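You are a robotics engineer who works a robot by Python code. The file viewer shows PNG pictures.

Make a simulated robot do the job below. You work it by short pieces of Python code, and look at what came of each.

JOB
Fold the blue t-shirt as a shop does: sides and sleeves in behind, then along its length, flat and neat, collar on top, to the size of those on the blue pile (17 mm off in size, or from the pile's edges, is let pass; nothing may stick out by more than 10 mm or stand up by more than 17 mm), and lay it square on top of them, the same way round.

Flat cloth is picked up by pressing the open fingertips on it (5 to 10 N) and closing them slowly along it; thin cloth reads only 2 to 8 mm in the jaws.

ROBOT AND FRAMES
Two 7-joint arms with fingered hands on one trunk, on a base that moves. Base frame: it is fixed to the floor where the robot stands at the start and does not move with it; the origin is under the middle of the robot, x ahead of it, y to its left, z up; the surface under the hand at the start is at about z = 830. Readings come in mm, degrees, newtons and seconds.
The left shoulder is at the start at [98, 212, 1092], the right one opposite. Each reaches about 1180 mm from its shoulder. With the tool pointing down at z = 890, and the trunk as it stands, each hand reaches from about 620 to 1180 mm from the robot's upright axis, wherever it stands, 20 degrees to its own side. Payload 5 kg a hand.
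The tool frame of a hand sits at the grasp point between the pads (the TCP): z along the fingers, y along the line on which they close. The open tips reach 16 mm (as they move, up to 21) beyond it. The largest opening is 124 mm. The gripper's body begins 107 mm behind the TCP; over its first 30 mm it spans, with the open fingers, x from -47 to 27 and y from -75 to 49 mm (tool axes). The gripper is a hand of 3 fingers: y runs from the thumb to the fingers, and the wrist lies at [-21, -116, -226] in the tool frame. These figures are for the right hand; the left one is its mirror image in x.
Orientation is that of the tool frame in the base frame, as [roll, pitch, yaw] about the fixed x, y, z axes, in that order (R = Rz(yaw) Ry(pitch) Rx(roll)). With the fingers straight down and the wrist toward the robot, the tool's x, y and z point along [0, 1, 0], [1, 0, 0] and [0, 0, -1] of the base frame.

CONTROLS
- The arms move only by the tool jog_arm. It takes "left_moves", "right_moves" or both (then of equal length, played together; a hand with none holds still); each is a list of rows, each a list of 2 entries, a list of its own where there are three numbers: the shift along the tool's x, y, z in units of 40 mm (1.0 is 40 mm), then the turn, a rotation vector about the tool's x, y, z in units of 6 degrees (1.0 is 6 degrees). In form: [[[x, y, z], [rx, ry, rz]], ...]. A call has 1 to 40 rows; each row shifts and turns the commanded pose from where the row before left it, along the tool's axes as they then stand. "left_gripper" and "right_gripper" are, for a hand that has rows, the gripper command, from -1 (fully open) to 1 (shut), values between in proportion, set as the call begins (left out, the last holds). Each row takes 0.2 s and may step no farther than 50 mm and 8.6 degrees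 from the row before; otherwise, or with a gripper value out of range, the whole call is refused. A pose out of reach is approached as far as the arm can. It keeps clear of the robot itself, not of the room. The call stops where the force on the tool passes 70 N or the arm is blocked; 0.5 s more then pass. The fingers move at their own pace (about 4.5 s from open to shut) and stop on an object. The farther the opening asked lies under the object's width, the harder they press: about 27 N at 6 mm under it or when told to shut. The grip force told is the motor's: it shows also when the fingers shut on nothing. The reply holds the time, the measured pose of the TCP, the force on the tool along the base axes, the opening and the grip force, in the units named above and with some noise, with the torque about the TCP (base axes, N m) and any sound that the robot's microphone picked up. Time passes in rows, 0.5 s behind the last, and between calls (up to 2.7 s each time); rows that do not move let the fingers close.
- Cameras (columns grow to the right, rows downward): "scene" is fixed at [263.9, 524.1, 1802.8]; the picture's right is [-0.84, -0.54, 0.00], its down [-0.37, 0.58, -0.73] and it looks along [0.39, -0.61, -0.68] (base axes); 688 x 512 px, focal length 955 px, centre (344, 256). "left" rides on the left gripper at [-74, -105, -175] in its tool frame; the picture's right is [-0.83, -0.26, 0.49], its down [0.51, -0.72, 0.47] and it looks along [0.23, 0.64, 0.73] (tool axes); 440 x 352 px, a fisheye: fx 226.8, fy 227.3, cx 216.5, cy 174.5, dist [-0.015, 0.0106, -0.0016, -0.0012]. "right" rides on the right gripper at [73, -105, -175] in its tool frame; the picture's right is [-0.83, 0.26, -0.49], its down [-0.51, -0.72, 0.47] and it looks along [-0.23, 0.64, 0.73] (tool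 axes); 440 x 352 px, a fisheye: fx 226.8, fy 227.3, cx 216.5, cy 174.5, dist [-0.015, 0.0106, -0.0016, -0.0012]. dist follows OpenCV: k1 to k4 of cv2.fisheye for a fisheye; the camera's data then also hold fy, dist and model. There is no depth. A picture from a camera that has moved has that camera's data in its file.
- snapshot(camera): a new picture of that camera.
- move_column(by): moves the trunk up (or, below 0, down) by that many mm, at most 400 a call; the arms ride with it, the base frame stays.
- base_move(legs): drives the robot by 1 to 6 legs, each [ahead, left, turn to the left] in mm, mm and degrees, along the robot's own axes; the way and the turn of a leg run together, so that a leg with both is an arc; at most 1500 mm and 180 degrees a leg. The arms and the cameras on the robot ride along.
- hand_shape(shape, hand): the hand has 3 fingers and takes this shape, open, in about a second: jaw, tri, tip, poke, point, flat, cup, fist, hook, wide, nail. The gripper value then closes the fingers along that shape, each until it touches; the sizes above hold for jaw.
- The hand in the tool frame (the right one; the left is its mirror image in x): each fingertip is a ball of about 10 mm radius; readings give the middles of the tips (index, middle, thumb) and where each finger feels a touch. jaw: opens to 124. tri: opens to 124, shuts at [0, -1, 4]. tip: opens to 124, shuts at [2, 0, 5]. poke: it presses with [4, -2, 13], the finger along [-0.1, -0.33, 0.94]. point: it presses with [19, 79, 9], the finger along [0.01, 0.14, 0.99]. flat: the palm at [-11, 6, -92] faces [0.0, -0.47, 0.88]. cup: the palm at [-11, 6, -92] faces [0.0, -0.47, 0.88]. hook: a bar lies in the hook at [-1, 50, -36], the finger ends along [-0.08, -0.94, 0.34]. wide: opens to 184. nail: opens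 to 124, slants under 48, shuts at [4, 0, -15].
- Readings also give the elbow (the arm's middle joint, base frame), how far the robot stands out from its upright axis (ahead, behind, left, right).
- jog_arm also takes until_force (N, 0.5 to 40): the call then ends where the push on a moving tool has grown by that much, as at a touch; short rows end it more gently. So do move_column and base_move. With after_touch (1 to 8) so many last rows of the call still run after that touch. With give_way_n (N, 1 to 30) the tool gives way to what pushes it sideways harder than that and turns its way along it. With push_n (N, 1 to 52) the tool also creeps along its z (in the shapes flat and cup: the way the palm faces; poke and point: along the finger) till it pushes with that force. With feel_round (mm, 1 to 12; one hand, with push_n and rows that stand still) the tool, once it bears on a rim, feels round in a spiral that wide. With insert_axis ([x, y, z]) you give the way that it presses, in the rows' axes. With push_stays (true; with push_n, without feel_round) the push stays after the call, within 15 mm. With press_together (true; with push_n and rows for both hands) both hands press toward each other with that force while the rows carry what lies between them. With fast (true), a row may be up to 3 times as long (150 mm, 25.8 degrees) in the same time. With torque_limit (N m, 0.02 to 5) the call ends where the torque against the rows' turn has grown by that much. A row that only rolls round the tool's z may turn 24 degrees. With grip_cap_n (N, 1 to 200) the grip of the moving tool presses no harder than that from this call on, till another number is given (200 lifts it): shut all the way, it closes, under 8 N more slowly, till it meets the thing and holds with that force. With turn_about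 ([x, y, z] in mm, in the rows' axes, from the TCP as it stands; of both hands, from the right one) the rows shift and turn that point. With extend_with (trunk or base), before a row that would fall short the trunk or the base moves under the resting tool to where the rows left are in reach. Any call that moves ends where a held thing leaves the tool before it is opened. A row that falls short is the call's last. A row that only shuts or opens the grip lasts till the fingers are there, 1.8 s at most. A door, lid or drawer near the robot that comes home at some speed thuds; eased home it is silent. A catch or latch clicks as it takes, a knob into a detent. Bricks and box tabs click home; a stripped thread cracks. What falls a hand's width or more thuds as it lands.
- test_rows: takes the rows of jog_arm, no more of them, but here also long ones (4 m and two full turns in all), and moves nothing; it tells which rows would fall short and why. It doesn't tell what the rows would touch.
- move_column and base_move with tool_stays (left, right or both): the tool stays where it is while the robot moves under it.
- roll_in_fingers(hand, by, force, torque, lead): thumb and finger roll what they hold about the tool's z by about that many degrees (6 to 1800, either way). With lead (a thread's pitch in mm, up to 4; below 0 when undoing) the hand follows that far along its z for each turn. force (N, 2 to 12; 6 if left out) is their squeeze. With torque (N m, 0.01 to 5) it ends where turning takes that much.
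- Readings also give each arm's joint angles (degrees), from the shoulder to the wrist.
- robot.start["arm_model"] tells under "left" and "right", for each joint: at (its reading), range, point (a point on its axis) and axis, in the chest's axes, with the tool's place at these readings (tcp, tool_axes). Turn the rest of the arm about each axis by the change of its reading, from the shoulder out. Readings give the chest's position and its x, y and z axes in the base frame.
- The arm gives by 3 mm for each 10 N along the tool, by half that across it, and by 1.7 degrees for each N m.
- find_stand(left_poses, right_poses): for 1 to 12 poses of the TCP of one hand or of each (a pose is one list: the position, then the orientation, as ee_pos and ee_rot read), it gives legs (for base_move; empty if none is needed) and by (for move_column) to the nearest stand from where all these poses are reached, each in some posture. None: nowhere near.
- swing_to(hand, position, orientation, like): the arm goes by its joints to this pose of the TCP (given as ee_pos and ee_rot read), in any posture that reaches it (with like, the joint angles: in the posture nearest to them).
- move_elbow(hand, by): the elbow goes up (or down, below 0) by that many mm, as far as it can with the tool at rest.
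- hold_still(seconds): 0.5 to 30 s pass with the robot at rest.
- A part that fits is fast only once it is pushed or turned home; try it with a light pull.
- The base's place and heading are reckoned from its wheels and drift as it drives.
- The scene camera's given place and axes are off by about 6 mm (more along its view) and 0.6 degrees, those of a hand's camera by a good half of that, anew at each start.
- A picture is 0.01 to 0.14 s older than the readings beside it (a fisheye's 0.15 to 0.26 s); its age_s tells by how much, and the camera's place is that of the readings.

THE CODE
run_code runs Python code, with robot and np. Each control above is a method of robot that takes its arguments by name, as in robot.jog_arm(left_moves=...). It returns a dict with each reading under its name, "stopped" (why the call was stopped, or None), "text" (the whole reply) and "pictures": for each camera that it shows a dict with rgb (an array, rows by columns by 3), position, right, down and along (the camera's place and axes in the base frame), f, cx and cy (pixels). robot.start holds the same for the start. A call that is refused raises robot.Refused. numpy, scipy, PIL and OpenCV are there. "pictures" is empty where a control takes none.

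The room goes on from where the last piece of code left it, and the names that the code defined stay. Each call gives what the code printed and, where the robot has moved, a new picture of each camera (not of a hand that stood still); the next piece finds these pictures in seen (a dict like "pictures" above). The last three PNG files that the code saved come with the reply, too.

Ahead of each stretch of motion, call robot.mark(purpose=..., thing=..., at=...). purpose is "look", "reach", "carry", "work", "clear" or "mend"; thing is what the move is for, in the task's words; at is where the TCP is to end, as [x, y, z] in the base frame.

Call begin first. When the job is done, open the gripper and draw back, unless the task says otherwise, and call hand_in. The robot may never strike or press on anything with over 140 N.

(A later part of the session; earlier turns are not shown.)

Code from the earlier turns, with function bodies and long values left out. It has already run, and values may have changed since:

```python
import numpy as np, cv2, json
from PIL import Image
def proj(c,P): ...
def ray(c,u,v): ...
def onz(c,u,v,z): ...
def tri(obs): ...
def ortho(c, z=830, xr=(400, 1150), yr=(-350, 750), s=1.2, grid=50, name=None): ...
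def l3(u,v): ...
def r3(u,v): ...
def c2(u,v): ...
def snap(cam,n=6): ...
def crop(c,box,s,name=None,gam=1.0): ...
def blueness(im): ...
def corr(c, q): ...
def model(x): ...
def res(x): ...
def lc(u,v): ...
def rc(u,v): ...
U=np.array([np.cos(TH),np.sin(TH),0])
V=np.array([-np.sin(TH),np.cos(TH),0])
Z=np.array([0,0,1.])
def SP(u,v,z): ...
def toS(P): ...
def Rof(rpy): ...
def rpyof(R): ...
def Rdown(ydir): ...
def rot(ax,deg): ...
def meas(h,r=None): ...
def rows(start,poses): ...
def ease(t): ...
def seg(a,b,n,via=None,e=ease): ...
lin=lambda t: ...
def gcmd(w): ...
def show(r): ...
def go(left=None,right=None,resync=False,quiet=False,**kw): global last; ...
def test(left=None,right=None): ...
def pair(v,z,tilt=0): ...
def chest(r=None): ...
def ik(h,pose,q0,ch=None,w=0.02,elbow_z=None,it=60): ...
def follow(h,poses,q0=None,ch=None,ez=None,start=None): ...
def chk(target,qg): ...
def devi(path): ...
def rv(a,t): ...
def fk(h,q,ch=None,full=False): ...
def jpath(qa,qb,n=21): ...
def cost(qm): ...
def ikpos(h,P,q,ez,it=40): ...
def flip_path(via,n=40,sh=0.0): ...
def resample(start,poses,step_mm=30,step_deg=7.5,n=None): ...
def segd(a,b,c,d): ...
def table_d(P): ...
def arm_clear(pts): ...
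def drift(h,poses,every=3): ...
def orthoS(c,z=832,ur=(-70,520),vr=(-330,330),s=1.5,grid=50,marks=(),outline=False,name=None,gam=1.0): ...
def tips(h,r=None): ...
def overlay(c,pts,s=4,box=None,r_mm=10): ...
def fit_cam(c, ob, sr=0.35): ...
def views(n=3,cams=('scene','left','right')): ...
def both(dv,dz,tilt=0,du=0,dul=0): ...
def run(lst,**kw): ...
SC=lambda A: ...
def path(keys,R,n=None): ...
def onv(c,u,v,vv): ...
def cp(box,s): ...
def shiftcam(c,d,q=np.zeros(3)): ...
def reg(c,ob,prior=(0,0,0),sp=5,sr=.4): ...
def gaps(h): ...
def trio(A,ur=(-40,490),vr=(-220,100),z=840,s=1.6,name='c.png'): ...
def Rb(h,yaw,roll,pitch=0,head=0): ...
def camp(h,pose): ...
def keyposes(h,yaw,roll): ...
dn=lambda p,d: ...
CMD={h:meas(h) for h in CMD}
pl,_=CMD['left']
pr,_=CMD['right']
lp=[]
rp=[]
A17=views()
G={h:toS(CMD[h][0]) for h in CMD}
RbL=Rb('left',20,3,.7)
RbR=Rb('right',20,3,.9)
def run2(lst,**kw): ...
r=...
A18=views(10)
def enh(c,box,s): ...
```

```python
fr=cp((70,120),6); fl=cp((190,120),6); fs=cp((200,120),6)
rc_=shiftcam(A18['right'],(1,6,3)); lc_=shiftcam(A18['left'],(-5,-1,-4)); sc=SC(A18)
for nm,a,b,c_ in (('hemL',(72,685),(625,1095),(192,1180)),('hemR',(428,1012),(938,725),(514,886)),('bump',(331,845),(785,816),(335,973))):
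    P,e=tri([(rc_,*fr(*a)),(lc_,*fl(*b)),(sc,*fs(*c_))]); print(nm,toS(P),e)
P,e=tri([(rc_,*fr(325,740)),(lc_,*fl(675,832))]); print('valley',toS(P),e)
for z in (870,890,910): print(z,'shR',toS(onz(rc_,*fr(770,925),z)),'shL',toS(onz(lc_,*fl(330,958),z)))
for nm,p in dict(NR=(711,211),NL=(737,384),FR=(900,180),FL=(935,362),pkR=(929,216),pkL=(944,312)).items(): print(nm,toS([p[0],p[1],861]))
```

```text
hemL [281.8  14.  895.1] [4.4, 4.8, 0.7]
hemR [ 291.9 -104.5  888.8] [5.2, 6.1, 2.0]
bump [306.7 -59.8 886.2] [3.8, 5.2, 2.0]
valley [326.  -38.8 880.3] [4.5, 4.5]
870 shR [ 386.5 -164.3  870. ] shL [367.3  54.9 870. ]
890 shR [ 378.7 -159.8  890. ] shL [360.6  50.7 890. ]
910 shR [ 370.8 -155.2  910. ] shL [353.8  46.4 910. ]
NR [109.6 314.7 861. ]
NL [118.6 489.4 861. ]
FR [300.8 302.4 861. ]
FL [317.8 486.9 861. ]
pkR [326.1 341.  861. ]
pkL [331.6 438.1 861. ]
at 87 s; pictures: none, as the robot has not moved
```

```python
CMD={h:meas(h) for h in CMD}
# hands' pose about their common midpoint (told coordinates)
mid0=(CMD['left'][0]+CMD['right'][0])/2; off={h:CMD[h][0]-mid0 for h in CMD}; R0h={h:CMD[h][1] for h in CMD}
print(toS(mid0))
def duo(u,v,z,head=0,pitch=0):
    Hh=rot(Z,head); T=Hh@rot(V,-pitch); m=SP(u,v,z)
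    return tuple((m+Hh@off[h],T@R0h[h]) for h in ('left','right'))
def split(lst): ps=[duo(*a) for a in lst]; return [p[0] for p in ps],[p[1] for p in ps]
m=toS(mid0); n=22; carry=[]
for i in range(1,n+1):
    t=i/n; e=t*t*(3-2*t)
    carry.append((m[0]+(385-m[0])*e,m[1]+(387-m[1])*e,m[2]+8*np.sin(np.pi*e),-3*e,22*e))
vline=lambda u:395.5-(u-220)*np.tan(np.radians(3))
lay=[(u,vline(u),z,-3,p) for u,z,p in ((385,1030,22),(340,1030,23),(258,1012,25),(183,947,25),(138,897,25),(110,915,25))]
lp,rp=split(carry+lay)
drift('right',rp,3); drift('left',lp,5)
r=robot.test_rows(left_moves=rows(CMD['left'],lp),right_moves=rows(CMD['right'],rp)); print(r['text'])
```

```text
[ 366.8  -53.9 1065.4]
right 0 [ 127.   43.  -68.   81. -105.   76. -157.] err 0 elbow [ 469. -515. 1116.] clear 309
right 3 [ 128.   41.  -69.   82. -108.   76. -154.] err 0 elbow [ 480. -500. 1118.] clear 305
right 6 [ 128.   36.  -70.   83. -113.   74. -147.] err 0 elbow [ 502. -468. 1121.] clear 299
right 9 [ 129.   30.  -73.   83. -120.   73. -140.] err 0 elbow [ 529. -418. 1127.] clear 297
right 12 [ 130.   22.  -75.   80. -127.   72. -134.] err 0 elbow [ 554. -355. 1132.] clear 302
right 15 [ 130.   14.  -77.   76. -133.   71. -129.] err 0 elbow [ 569. -290. 1135.] clear 305
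right 18 [ 130.    7.  -79.   71. -138.   70. -126.] err 0 elbow [ 575. -238. 1137.] clear 307
right 21 [ 130.    5.  -79.   69. -139.   69. -125.] err 0 elbow [ 575. -216. 1138.] clear 308
right 24 [ 127.    9.  -83.   92. -148.   81. -110.] err 0 elbow [ 575. -254. 1109.] clear 279
right 27 [ 121.    8.  -89.  110. -156.   96.  -96.] err 0 elbow [ 575. -239. 1055.] clear 225
left 0 [128.  10. -66.  65.  66. -78.  27.] err 0 elbow [ 573.  265. 1126.] clear 296
left 5 [126.  18. -65.  71.  66. -76.  24.] err 0 elbow [ 562.  331. 1113.] clear 283
left 10 [123.  31. -62.  77.  67. -69.  15.] err 0 elbow [ 524.  431. 1090.] clear 264
left 15 [119.  41. -57.  77.  72. -61.   2.] err 0 elbow [ 478.  503. 1068.] clear 257
left 20 [117.  45. -55.  74.  77. -57.  -8.] err 0 elbow [ 454.  530. 1057.] clear 258
left 25 [ 96.  73. -53. 111.  71. -41.   9.] err 0 elbow [ 255.  660. 1028.] clear 262
left 27 [ 90.  83. -54. 121.  68. -33.  15.] err 0 elbow [ 181.  683. 1058.] clear 248
every row is in reach
left fingertips at the last pose, as now bent (base frame): [[731.0, 345.0, 916.0], [743.0, 367.0, 919.0], [718.0, 362.0, 909.0]]
right fingertips at the last pose, as now bent (base frame): [[713.0, 252.0, 908.0], [716.0, 225.0, 910.0], [695.0, 238.0, 901.0]]
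at 87 s; pictures: scene
```

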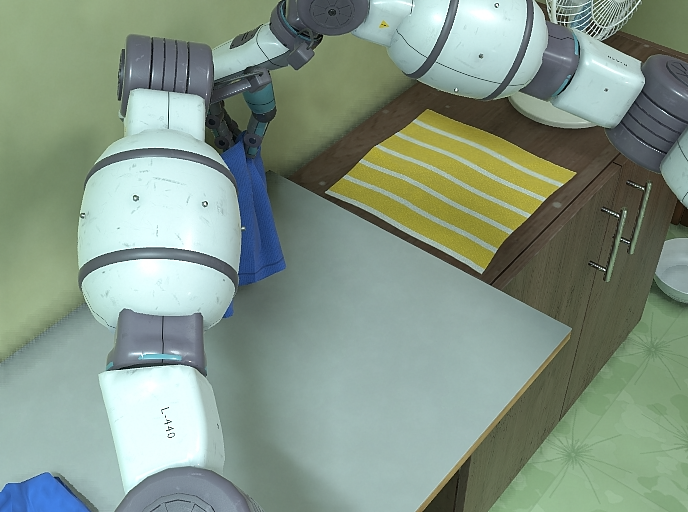

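```python
robot.mark(purpose="carry",thing="blue t-shirt to the blue pile",at=duo(138,400,897,-3,25)[1][0].tolist())
lp,rp=split(carry); r=go(lp,rp)
print([l for l in r['text'].split('\n') if any(w in l for w in ('touch','lean','sound','short','left the'))])
A19=views(8)
Image.fromarray(np.hstack([crop(A19['right'],(0,80,280,352),2.8,gam=.7),crop(A19['left'],(160,80,440,352),2.8,gam=.7)])).save('a.png')
Image.fromarray(np.hstack([orthoS(A19['left'],z=863,ur=(80,440),vr=(260,540),s=2.6,grid=20),orthoS(A19['right'],z=858,ur=(80,440),vr=(260,540),s=2.6,grid=20)])).save('b.png')
```

```text
t 92.3 stopped None
left uvz [ 391.3  443.3 1070.2] dcmd [ 0.7 -0.7  1.1] rpy [159.   -5.1  61.9] F [-0.3, -0.1, -0.8] w 0.0 gf 27.0
   tips [[-8.1, 3.7, 5.3], [17.2, 2.3, 3.7], [-0.4, -18.4, 3.6]] q [116.9, 44.9, -54.3, 73.3, 76.3, -57.7, -8.4]
right uvz [ 379.4  329.6 1061. ] dcmd [-0.2 -0.4 -0.7] rpy [158.6   4.9 101.3] F [-1.3, 0.7, 0.1] w 0.0 gf 27.2
   tips [[10.8, 5.0, 4.7], [-16.0, 3.6, 5.3], [-0.3, -16.0, 3.9]] q [130.6, 4.9, -79.6, 68.6, -138.6, 68.8, -125.4]
[]
at 93 s; pictures: scene, right, left, a.png, b.png
```

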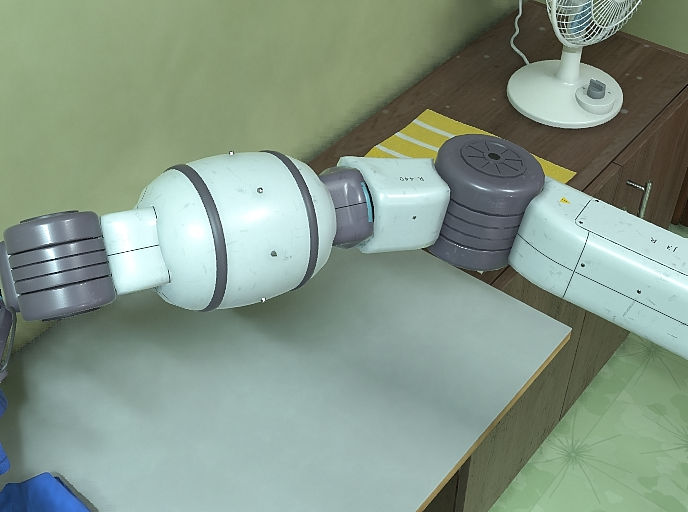

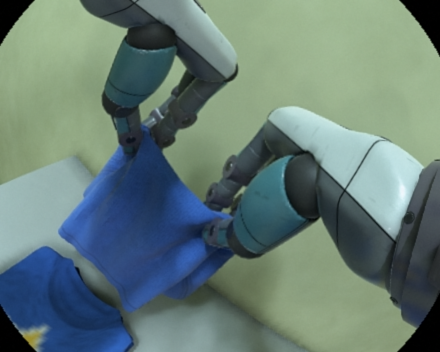

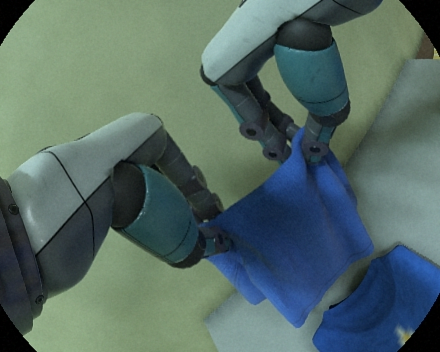

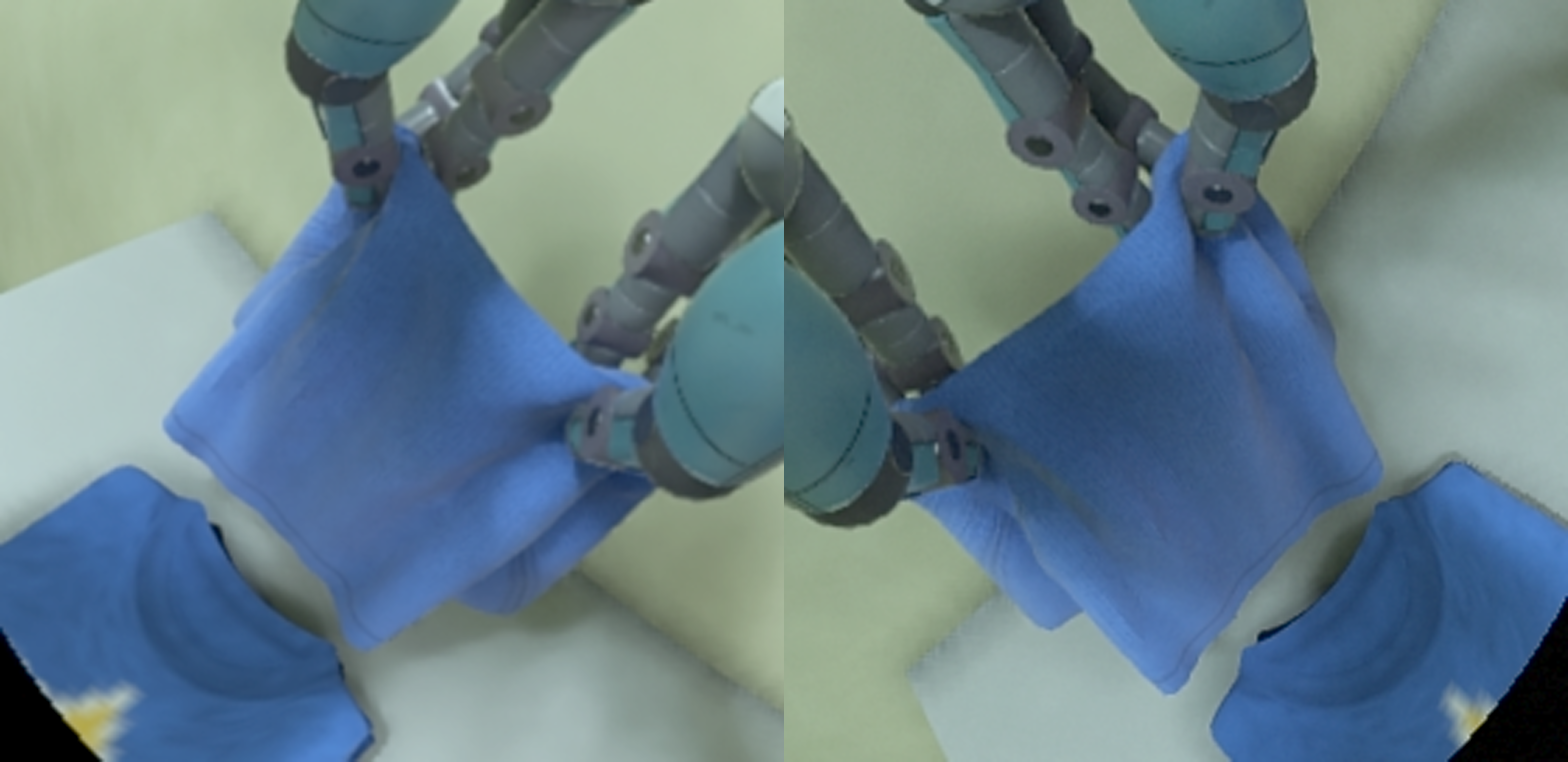

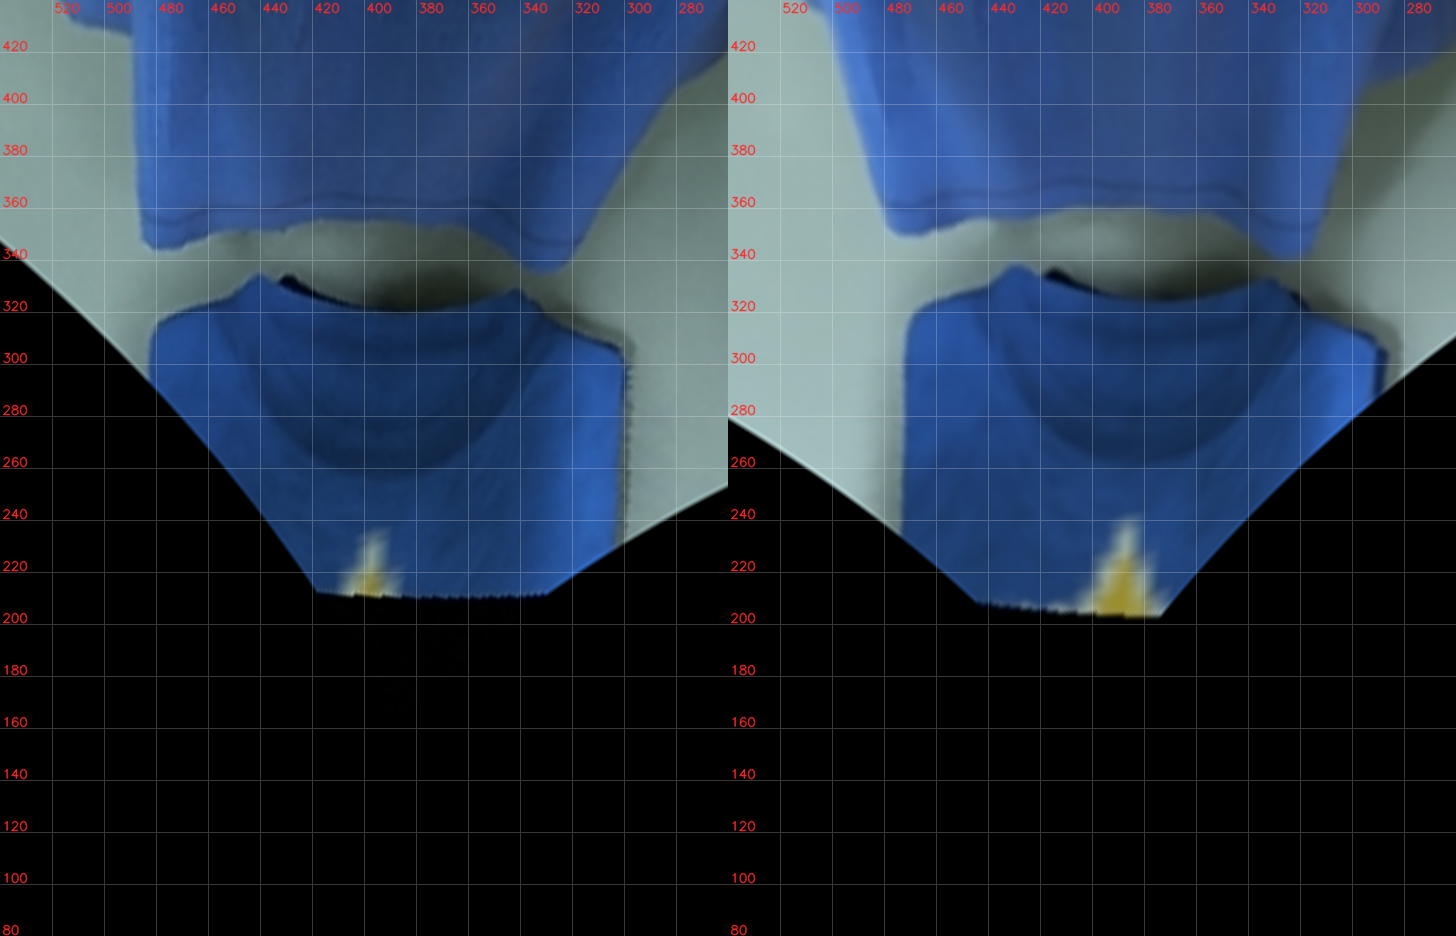

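```python
robot.mark(purpose="work",thing="blue t-shirt, lay it on the pile with the hem half behind",at=duo(143,395,895,-3,25)[1][0].tolist())
vline=lambda u:386.5-(u-300)*np.tan(np.radians(3))
off0={h:off[h].copy() for h in off}
K=[(388,1060),(392,1049),(393,1038),(388,1030),(376,1028),(360,1028),(342,1029),(323,1028),(304,1025),(285,1020),(267,1013),(250,1004),(234,993),(219,981),(205,968),(192,954),(181,941),(171,928),(163,917),(157,908),(153,902),(152,899)]
lp=[];rp=[]
for i,(u,z) in enumerate(K):
    g=min(1,(i+1)/4); off={'left':off0['left']-U*3*g,'right':off0['right']+U*3*g}
    a,b=duo(u,387+(vline(u)-387)*g,z,-3,22+3*min(1,i/10)); lp.append(a); rp.append(b)
r=go(lp,rp)
print([l for l in r['text'].split('\n') if any(w in l for w in ('touch','lean','sound','short','left the'))])
A20=views(8)
Image.fromarray(np.hstack([crop(A20['right'],(0,40,300,352),2.6,gam=.7),crop(A20['left'],(140,40,440,352),2.6,gam=.7)])).save('a.png')
Image.fromarray(np.hstack([crop(A19['scene'],(0,430,130,512),6,gam=.7),crop(A20['scene'],(0,430,130,512),6,gam=.7)])).save('b.png')
Image.fromarray(np.hstack([orthoS(A20['left'],z=877,ur=(60,400),vr=(260,540),s=2.6,grid=20),orthoS(A20['right'],z=872,ur=(60,400),vr=(260,540),s=2.6,grid=20)])).save('c.png')
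```

```text
t 97.6 stopped None
left uvz [155.  451.2 905.2] dcmd [ 0.5 -0.2  2.5] rpy [155.7  -6.2  61.9] F [0.8, -0.9, 1.4] w 0.0 gf 26.4
   tips [[-8.1, 3.7, 5.3], [17.2, 2.3, 3.7], [-0.4, -18.4, 3.6]] q [91.3, 77.2, -54.6, 116.0, 66.1, -34.9, 13.5]
right uvz [148.4 336.3 895.9] dcmd [-1.2 -0.7  0.6] rpy [155.7   6.1 100.8] F [-0.6, 1.3, 1.7] w 0.0 gf 27.2
   tips [[10.8, 5.0, 4.7], [-16.0, 3.6, 5.3], [-0.3, -16.0, 3.9]] q [123.3, 9.5, -92.0, 106.3, -154.6, 88.6, -95.8]
[]
at 98 s; pictures: scene, right, left, a.png, b.png, c.png
```

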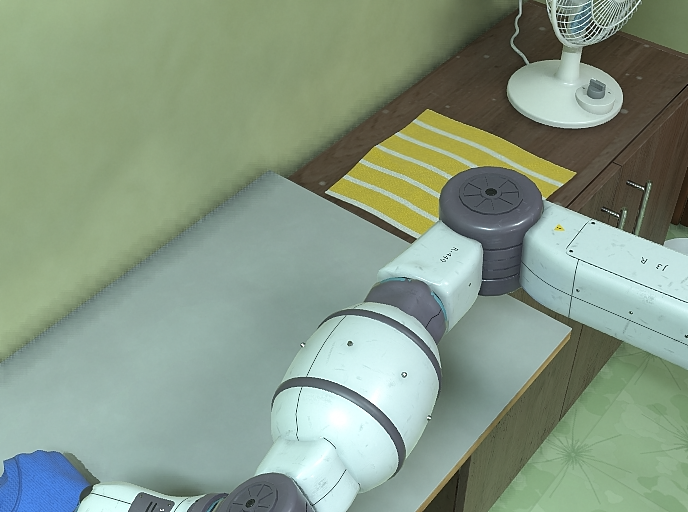

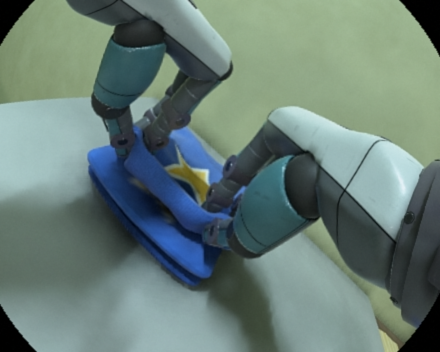

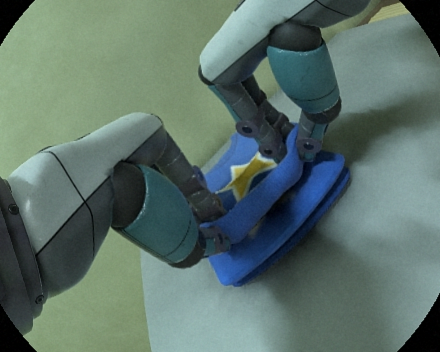

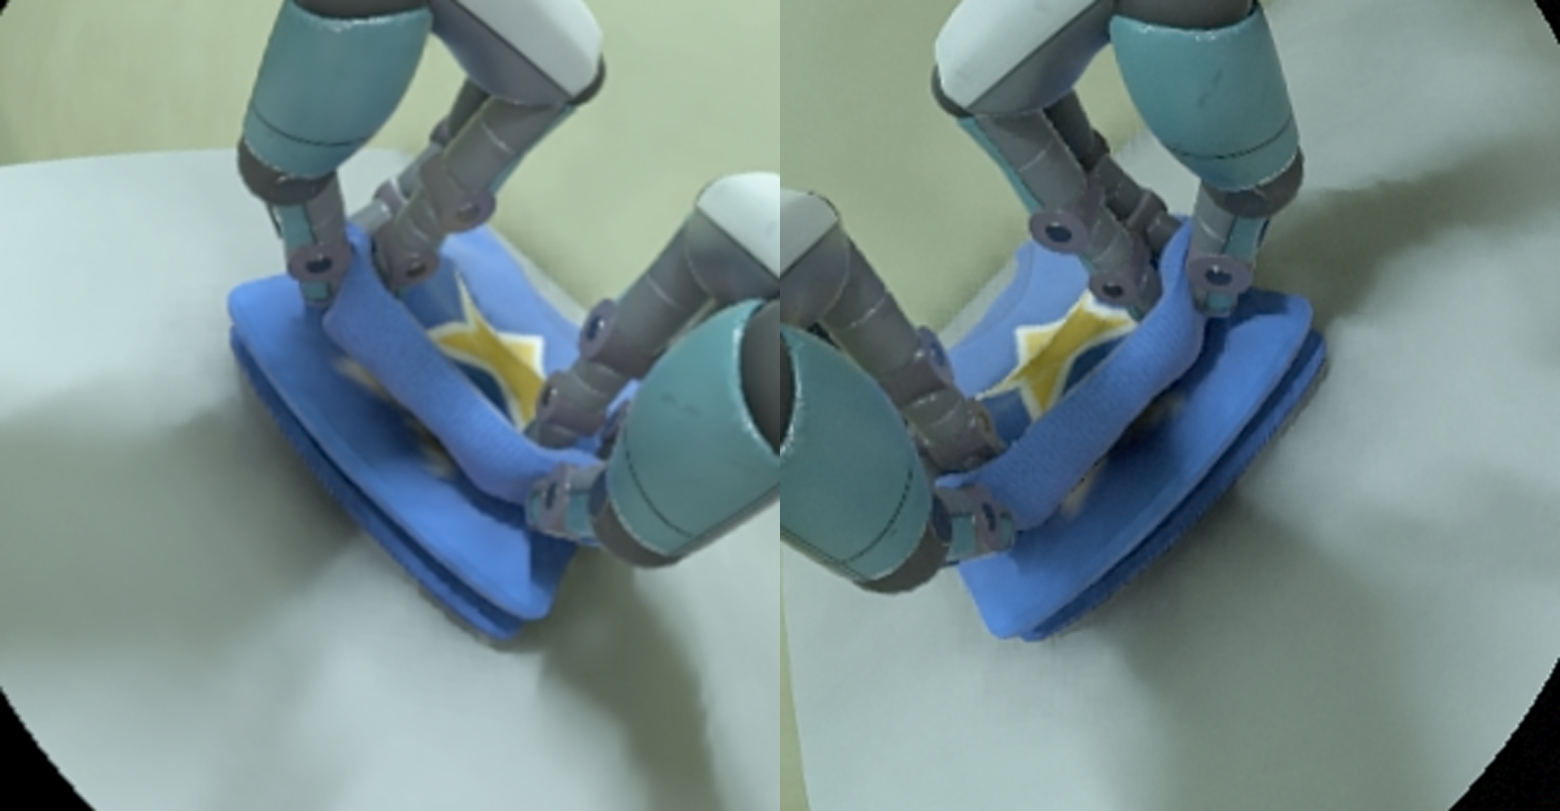

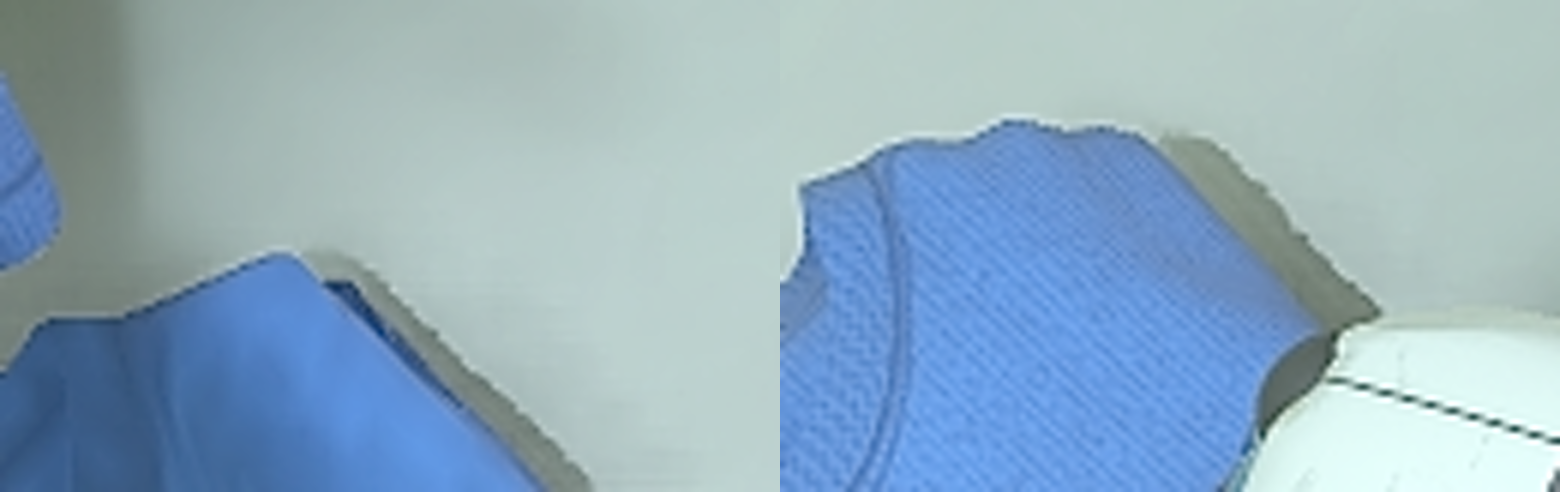

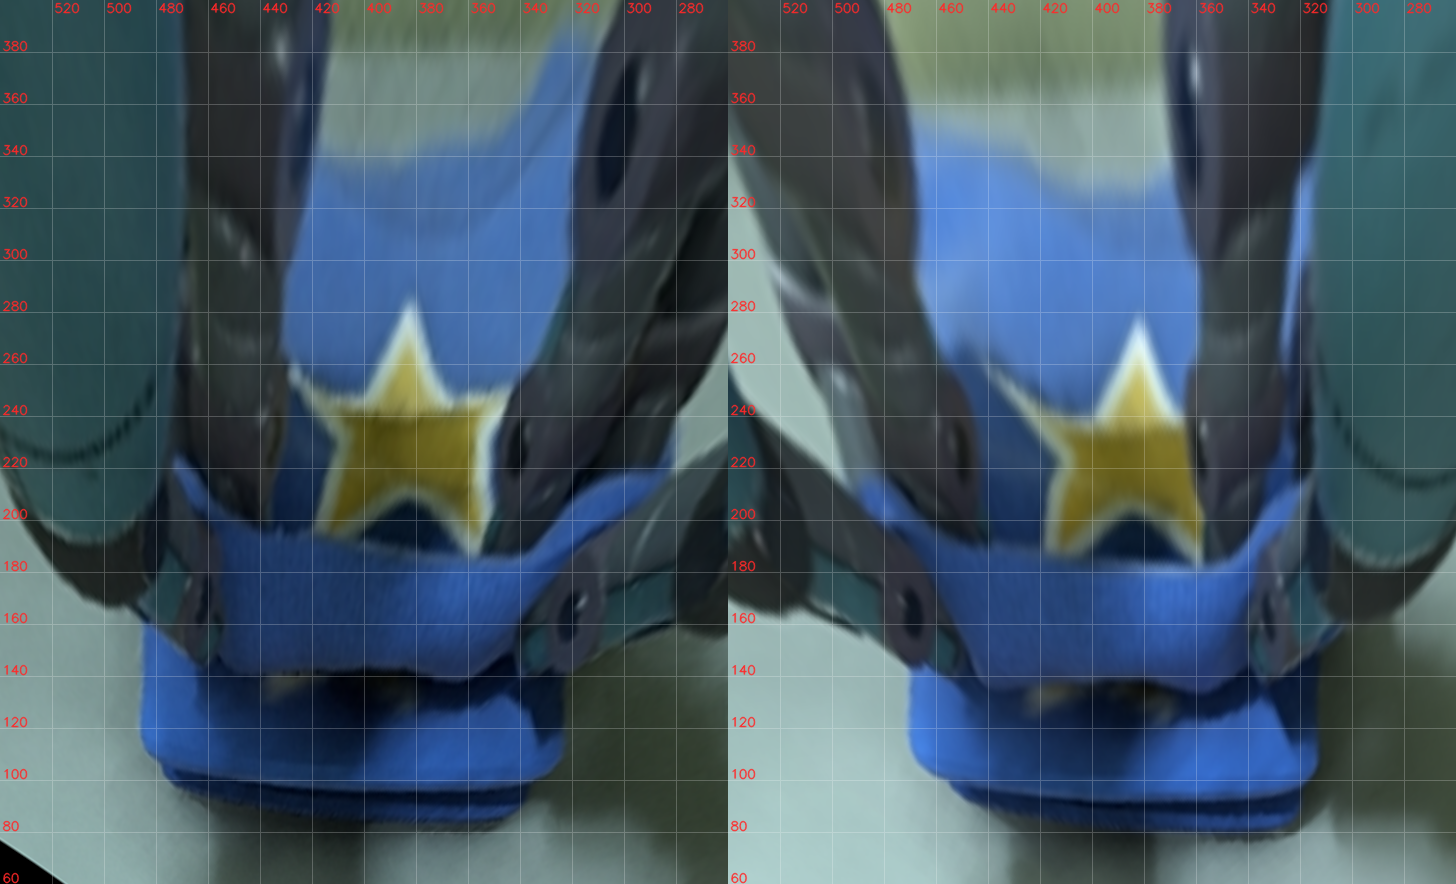

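```python
sc=SC(A20); f=cp((0,430),6)
print('pile peak',toS(onz(sc,*f(42,320),859)),'corner',toS(onz(sc,*f(285,253),860)))
for z in (870,878,886,894): print(z,'peak',toS(onz(sc,*f(22,185),z))[:2],'bump',toS(onz(sc,*f(240,120),z))[:2],'corner',toS(onz(sc,*f(362,133),z))[:2],'side',toS(onz(sc,*f(535,325),z))[:2])
print(toS(A20['left']['position']),toS(A20['right']['position']))
Image.fromarray(np.hstack([orthoS(A20['left'],z=860,ur=(60,260),vr=(260,540),s=2.6,grid=20,gam=.7),orthoS(A20['right'],z=855,ur=(60,260),vr=(260,540),s=2.6,grid=20,gam=.7)])).save('c.png')
crop(A20['right'],(70,100,260,300),6,'a.png',.6); crop(A20['left'],(180,100,370,300),6,'b.png',.5);
```

```text
pile peak [328.  344.2 859. ] corner [303.1 305.5 860. ]
870 peak [348.2 330.6] bump [327.5 294.5] corner [306.5 281.5] side [246.1 288.9]
878 peak [342.  332.7] bump [321.5 297. ] corner [300.7 284. ] side [240.9 291.4]
886 peak [335.9 334.9] bump [315.6 299.4] corner [294.9 286.6] side [235.7 293.9]
894 peak [329.8 337.1] bump [309.7 301.9] corner [289.2 289.2] side [230.4 296.4]
[ -31.8  435.7 1012.2] [ -36.7  371.  1002.6]
at 98 s; pictures: c.png, a.png, b.png
```

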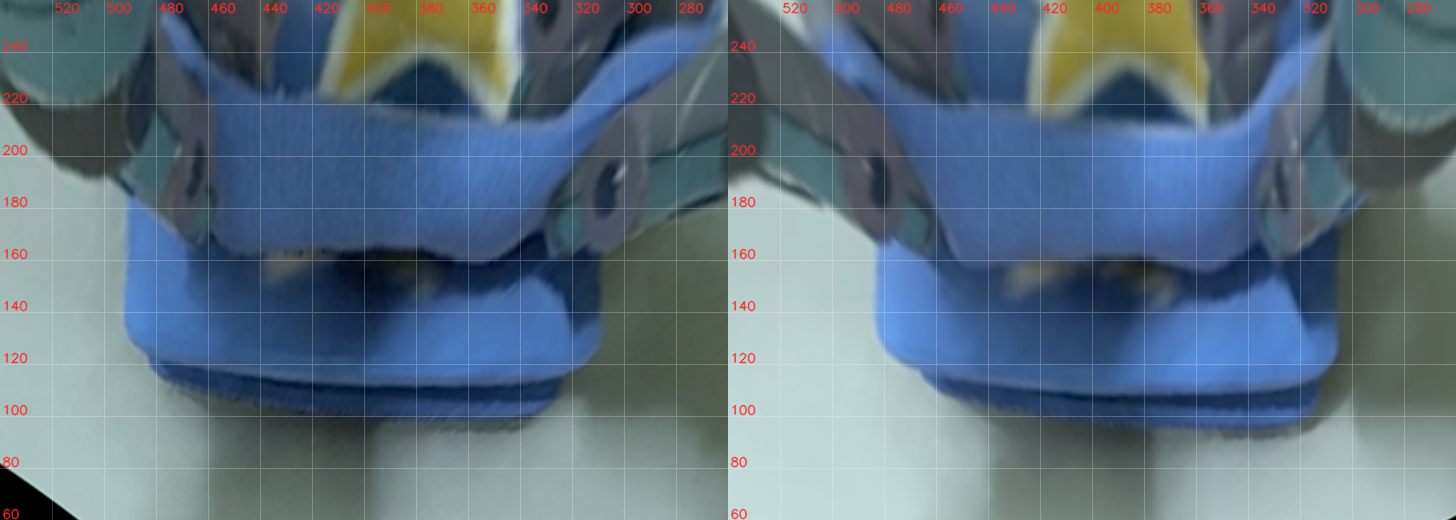

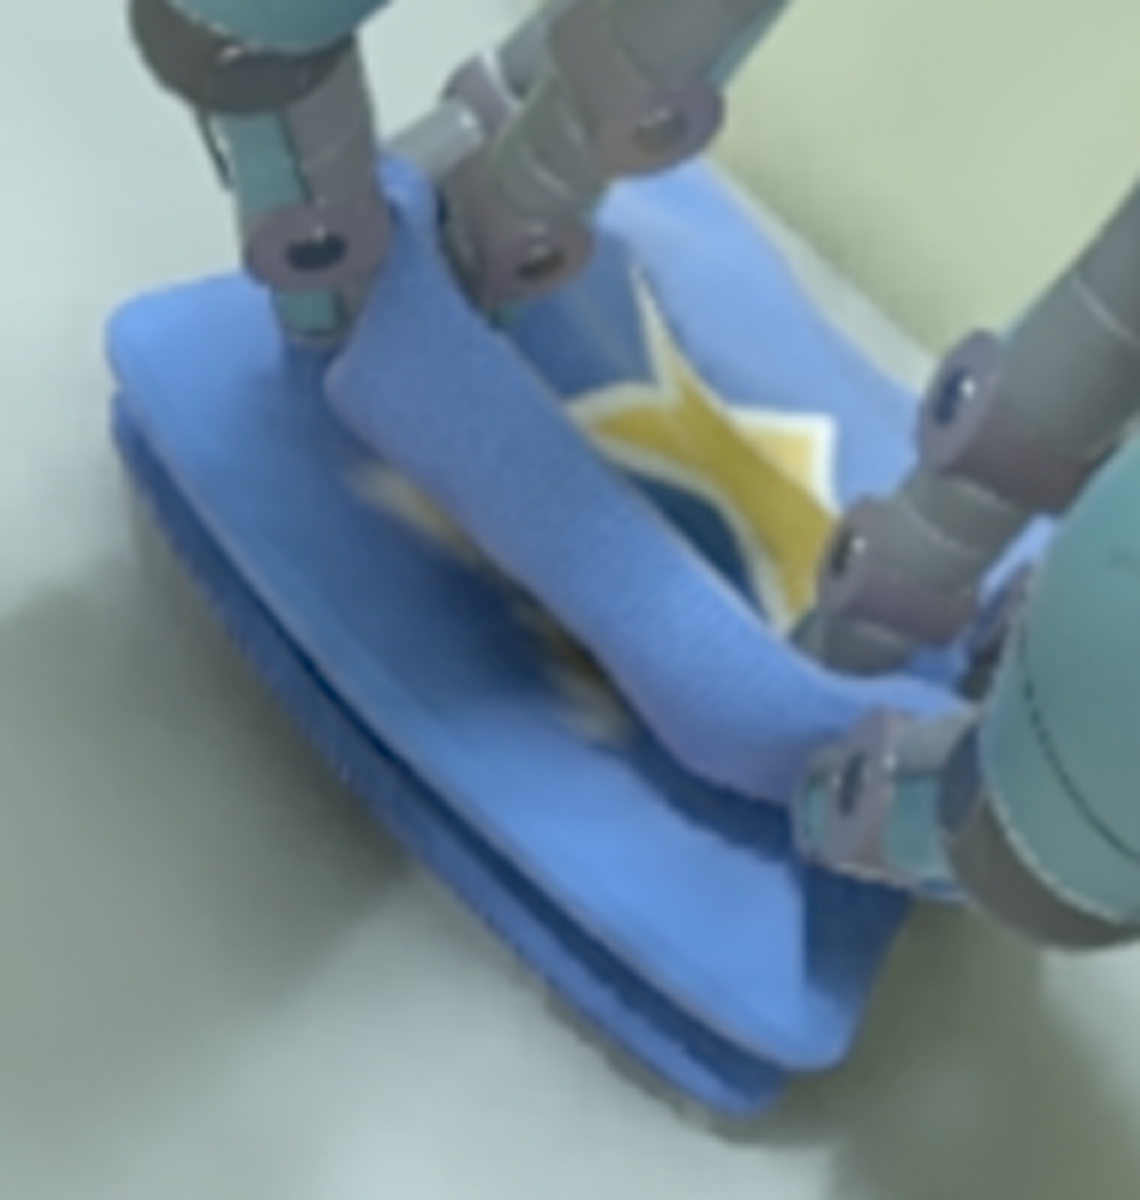

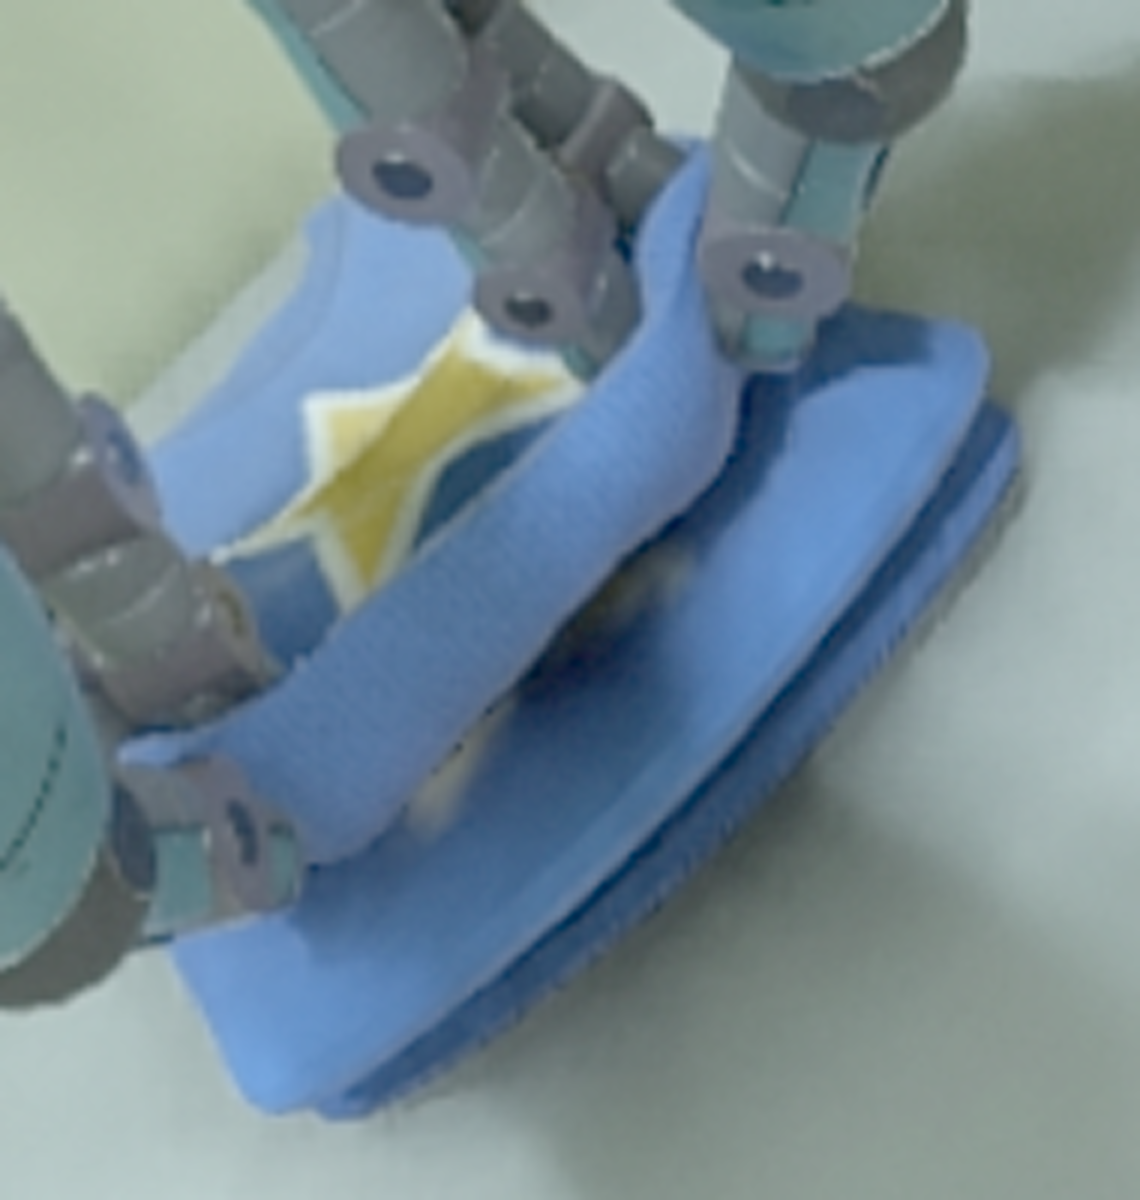

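```python
K=[(150,395,899,26),(146,396.5,899,27.5),(142,398,899,29),(139,399,899,30),(138,399.5,899,30)]
lp,rp=split([(u,v,z,-3,p) for u,v,z,p in K])
r=robot.test_rows(left_moves=rows(CMD['left'],lp),right_moves=rows(CMD['right'],rp)); print(r['text'].split('\n')[0])
if 'every row is in reach' in r['text']:
    robot.mark(purpose="carry",thing="blue t-shirt, square on the pile",at=rp[-1][0].tolist())
    r=go(lp,rp)
    A21=views(6)
    Image.fromarray(np.hstack([crop(A20['scene'],(0,430,130,512),6,gam=.7),crop(A21['scene'],(0,430,130,512),6,gam=.7)])).save('b.png')
    Image.fromarray(np.hstack([crop(A21['right'],(70,100,260,300),4,gam=.6),crop(A21['left'],(180,100,370,300),4,gam=.5)])).save('a.png')
```

```text
every row is in reach
t 99.0 stopped None
left uvz [141.5 456.1 904.7] dcmd [ 1.  -0.6  2. ] rpy [151.   -7.8  62.7] F [1.1, -1.1, 0.9] w 0.0 gf 27.4
   tips [[-8.1, 3.7, 5.3], [17.2, 2.3, 3.7], [-0.4, -18.4, 3.6]] q [87.6, 80.9, -54.1, 119.0, 58.9, -27.4, 19.1]
right uvz [134.7 341.2 895.1] dcmd [-0.9 -1.1 -0.2] rpy [151.1   7.6 100.4] F [-0.9, 1.2, 1.6] w 0.0 gf 26.9
   tips [[10.8, 5.0, 4.7], [-16.0, 3.6, 5.3], [-0.3, -16.0, 3.9]] q [126.4, 8.0, -97.1, 108.4, -157.7, 90.5, -90.6]
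at 99 s; pictures: scene, right, left, b.png, a.png
```

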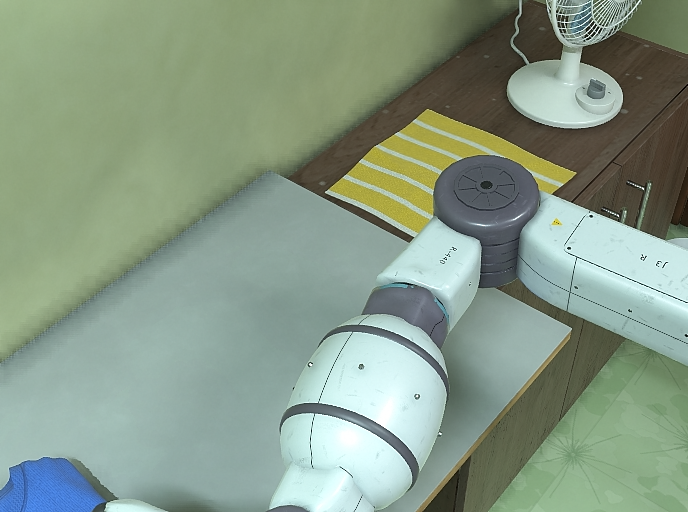

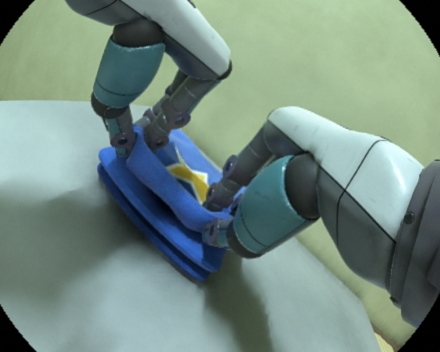

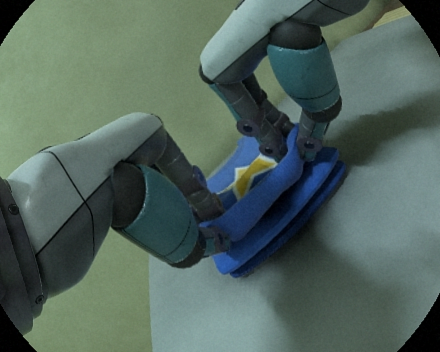

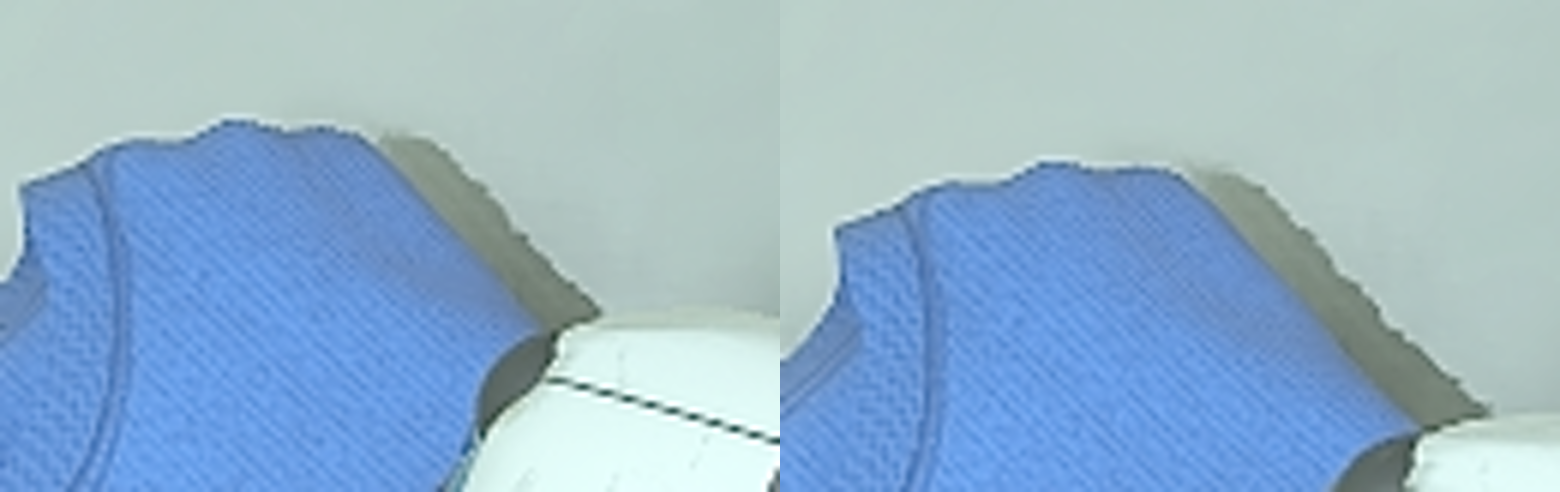

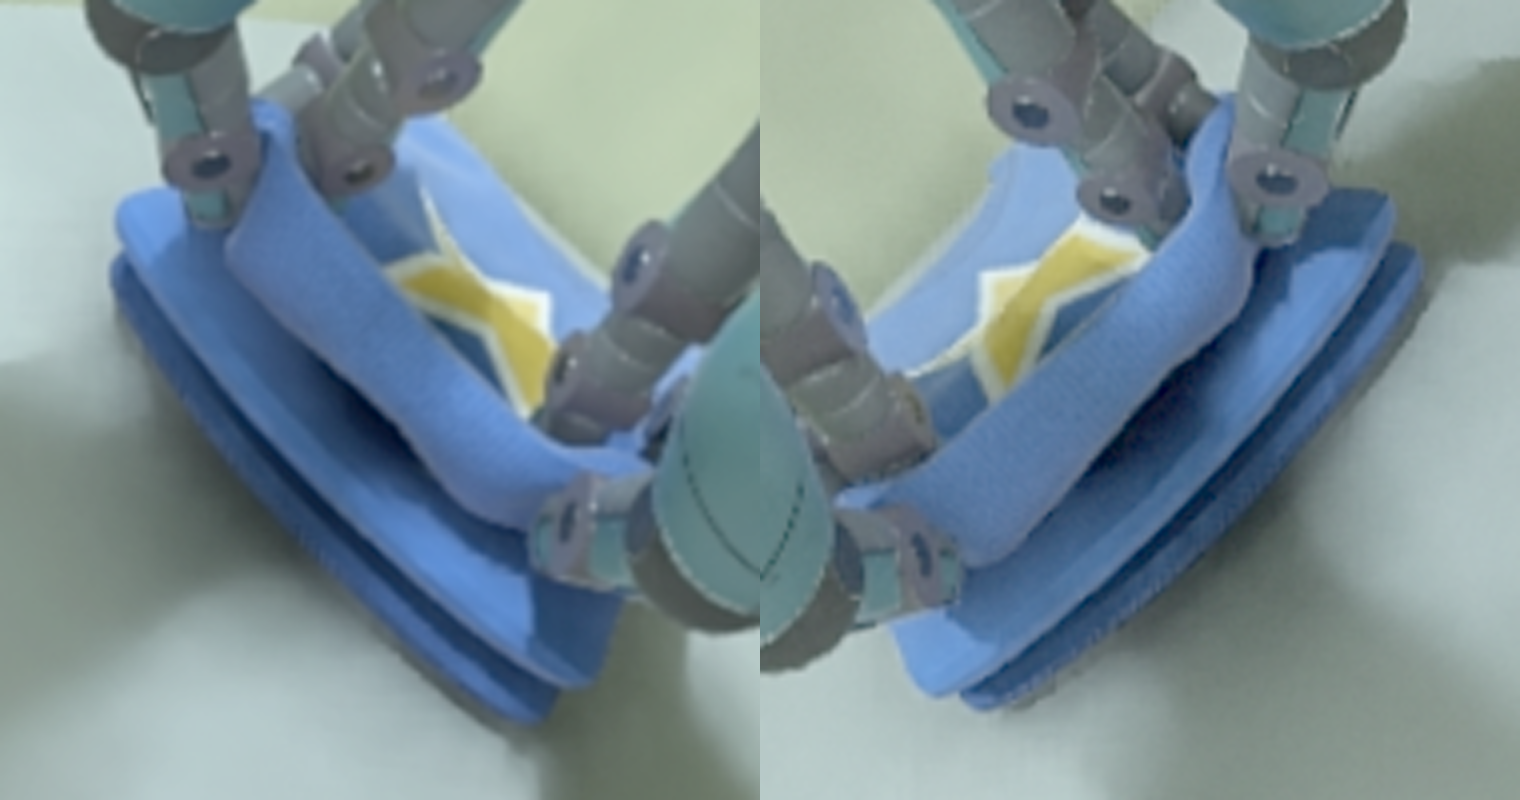

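```python
fl=cp((180,100),6); fr=cp((70,100),6); f=cp((0,430),6)
lc_=shiftcam(A20['left'],(-2,0,-3)); rc_=shiftcam(A20['right'],(1,7,2))
P,e=tri([(SC(A20),*f(22,185)),(lc_,*fl(308,218))]); print('peakR',toS(P),e)
P,e=tri([(rc_,*fr(835,416)),(lc_,*fl(302,400))]); print('star top',toS(P),e)
P,e=tri([(rc_,*fr(634,255)),(lc_,*fl(210,560))]); print('star L',toS(P),e)
for z in (876,884,892): print(z,'farL',toS(onz(rc_,*fr(690,160),z)),'pkL',toS(onz(rc_,*fr(785,255),z)))
orthoS(SC(A21),z=882,ur=(180,380),vr=(240,400),s=5,grid=20,name='a.png');
```

```text
peakR [332.3 336.7 890.9] [0.5, 0.5]
star top [254.2 387.7 885.3] [0.6, 0.6]
star L [180.2 430.7 910.1] [0.9, 0.9]
876 farL [341.6 474.5 876. ] pkL [337.8 433.2 876. ]
884 farL [318.1 468.5 884. ] pkL [314.5 429.8 884. ]
892 farL [294.7 462.5 892. ] pkL [291.3 426.4 892. ]
at 99 s; pictures: a.png
```

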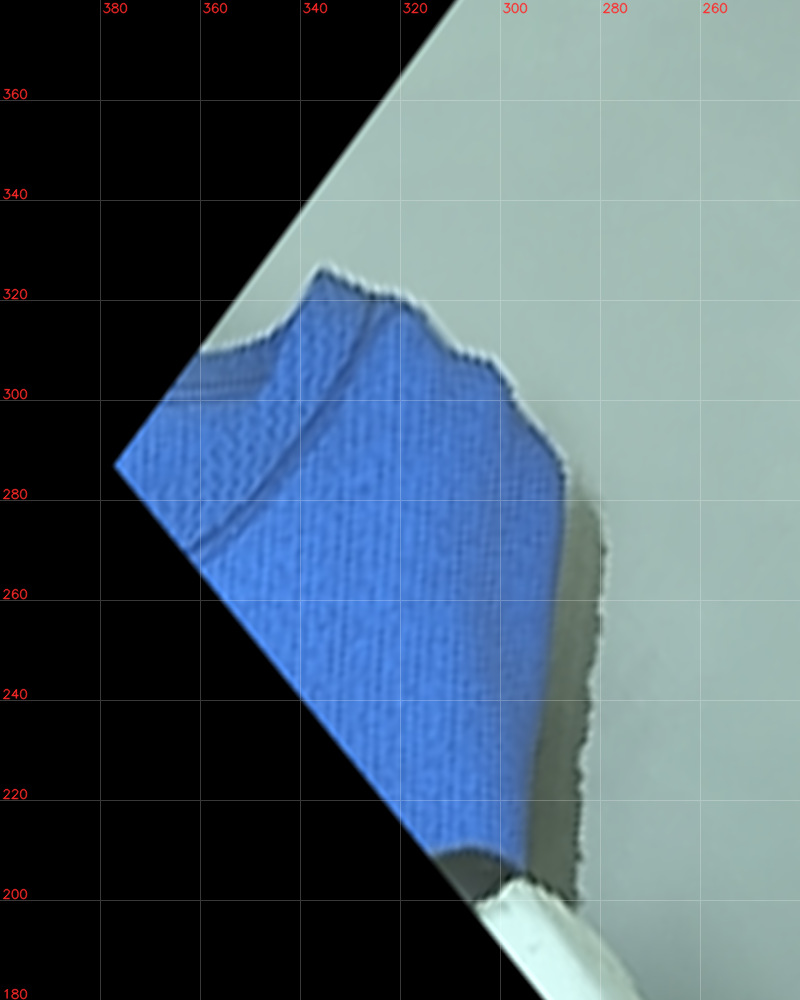

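```python
lp,rp=split([(138,399.5,899,hd,30) for hd in (-2,-1,0,1)])
r=robot.test_rows(left_moves=rows(CMD['left'],lp),right_moves=rows(CMD['right'],rp)); print(r['text'].split('\n')[0])
if 'every row is in reach' in r['text']:
    robot.mark(purpose="carry",thing="blue t-shirt, square on the pile",at=rp[-1][0].tolist())
    r=go(lp,rp)
    A22=views(6)
    Image.fromarray(np.hstack([orthoS(SC(A19),z=860,ur=(180,380),vr=(250,390),s=3.6,grid=20),orthoS(SC(A21),z=884,ur=(180,380),vr=(250,390),s=3.6,grid=20),orthoS(SC(A22),z=884,ur=(180,380),vr=(250,390),s=3.6,grid=20)])).save('b.png')
    Image.fromarray(np.hstack([crop(A22['right'],(70,100,260,300),4,gam=.6),crop(A22['left'],(180,100,370,300),4,gam=.5)])).save('a.png')
```

```text
every row is in reach
t 100.2 stopped None
left uvz [137.5 456.3 905. ] dcmd [ 0.9 -0.4  2.3] rpy [150.8  -7.6  66.5] F [0.7, -0.5, 0.8] w 0.0 gf 26.7
   tips [[-8.1, 3.7, 5.3], [17.2, 2.3, 3.7], [-0.4, -18.4, 3.6]] q [85.8, 81.1, -52.5, 121.2, 49.6, -30.2, 29.6]
right uvz [138.3 342.  895.8] dcmd [-1.2 -0.3  0.5] rpy [151.1   7.7 104.1] F [-1.6, 1.3, 1.2] w 0.0 gf 26.7
   tips [[10.8, 5.0, 4.7], [-16.0, 3.6, 5.3], [-0.3, -16.0, 3.9]] q [126.7, 9.5, -97.3, 109.0, -158.0, 86.1, -92.4]
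at 100 s; pictures: scene, right, left, b.png, a.png
```

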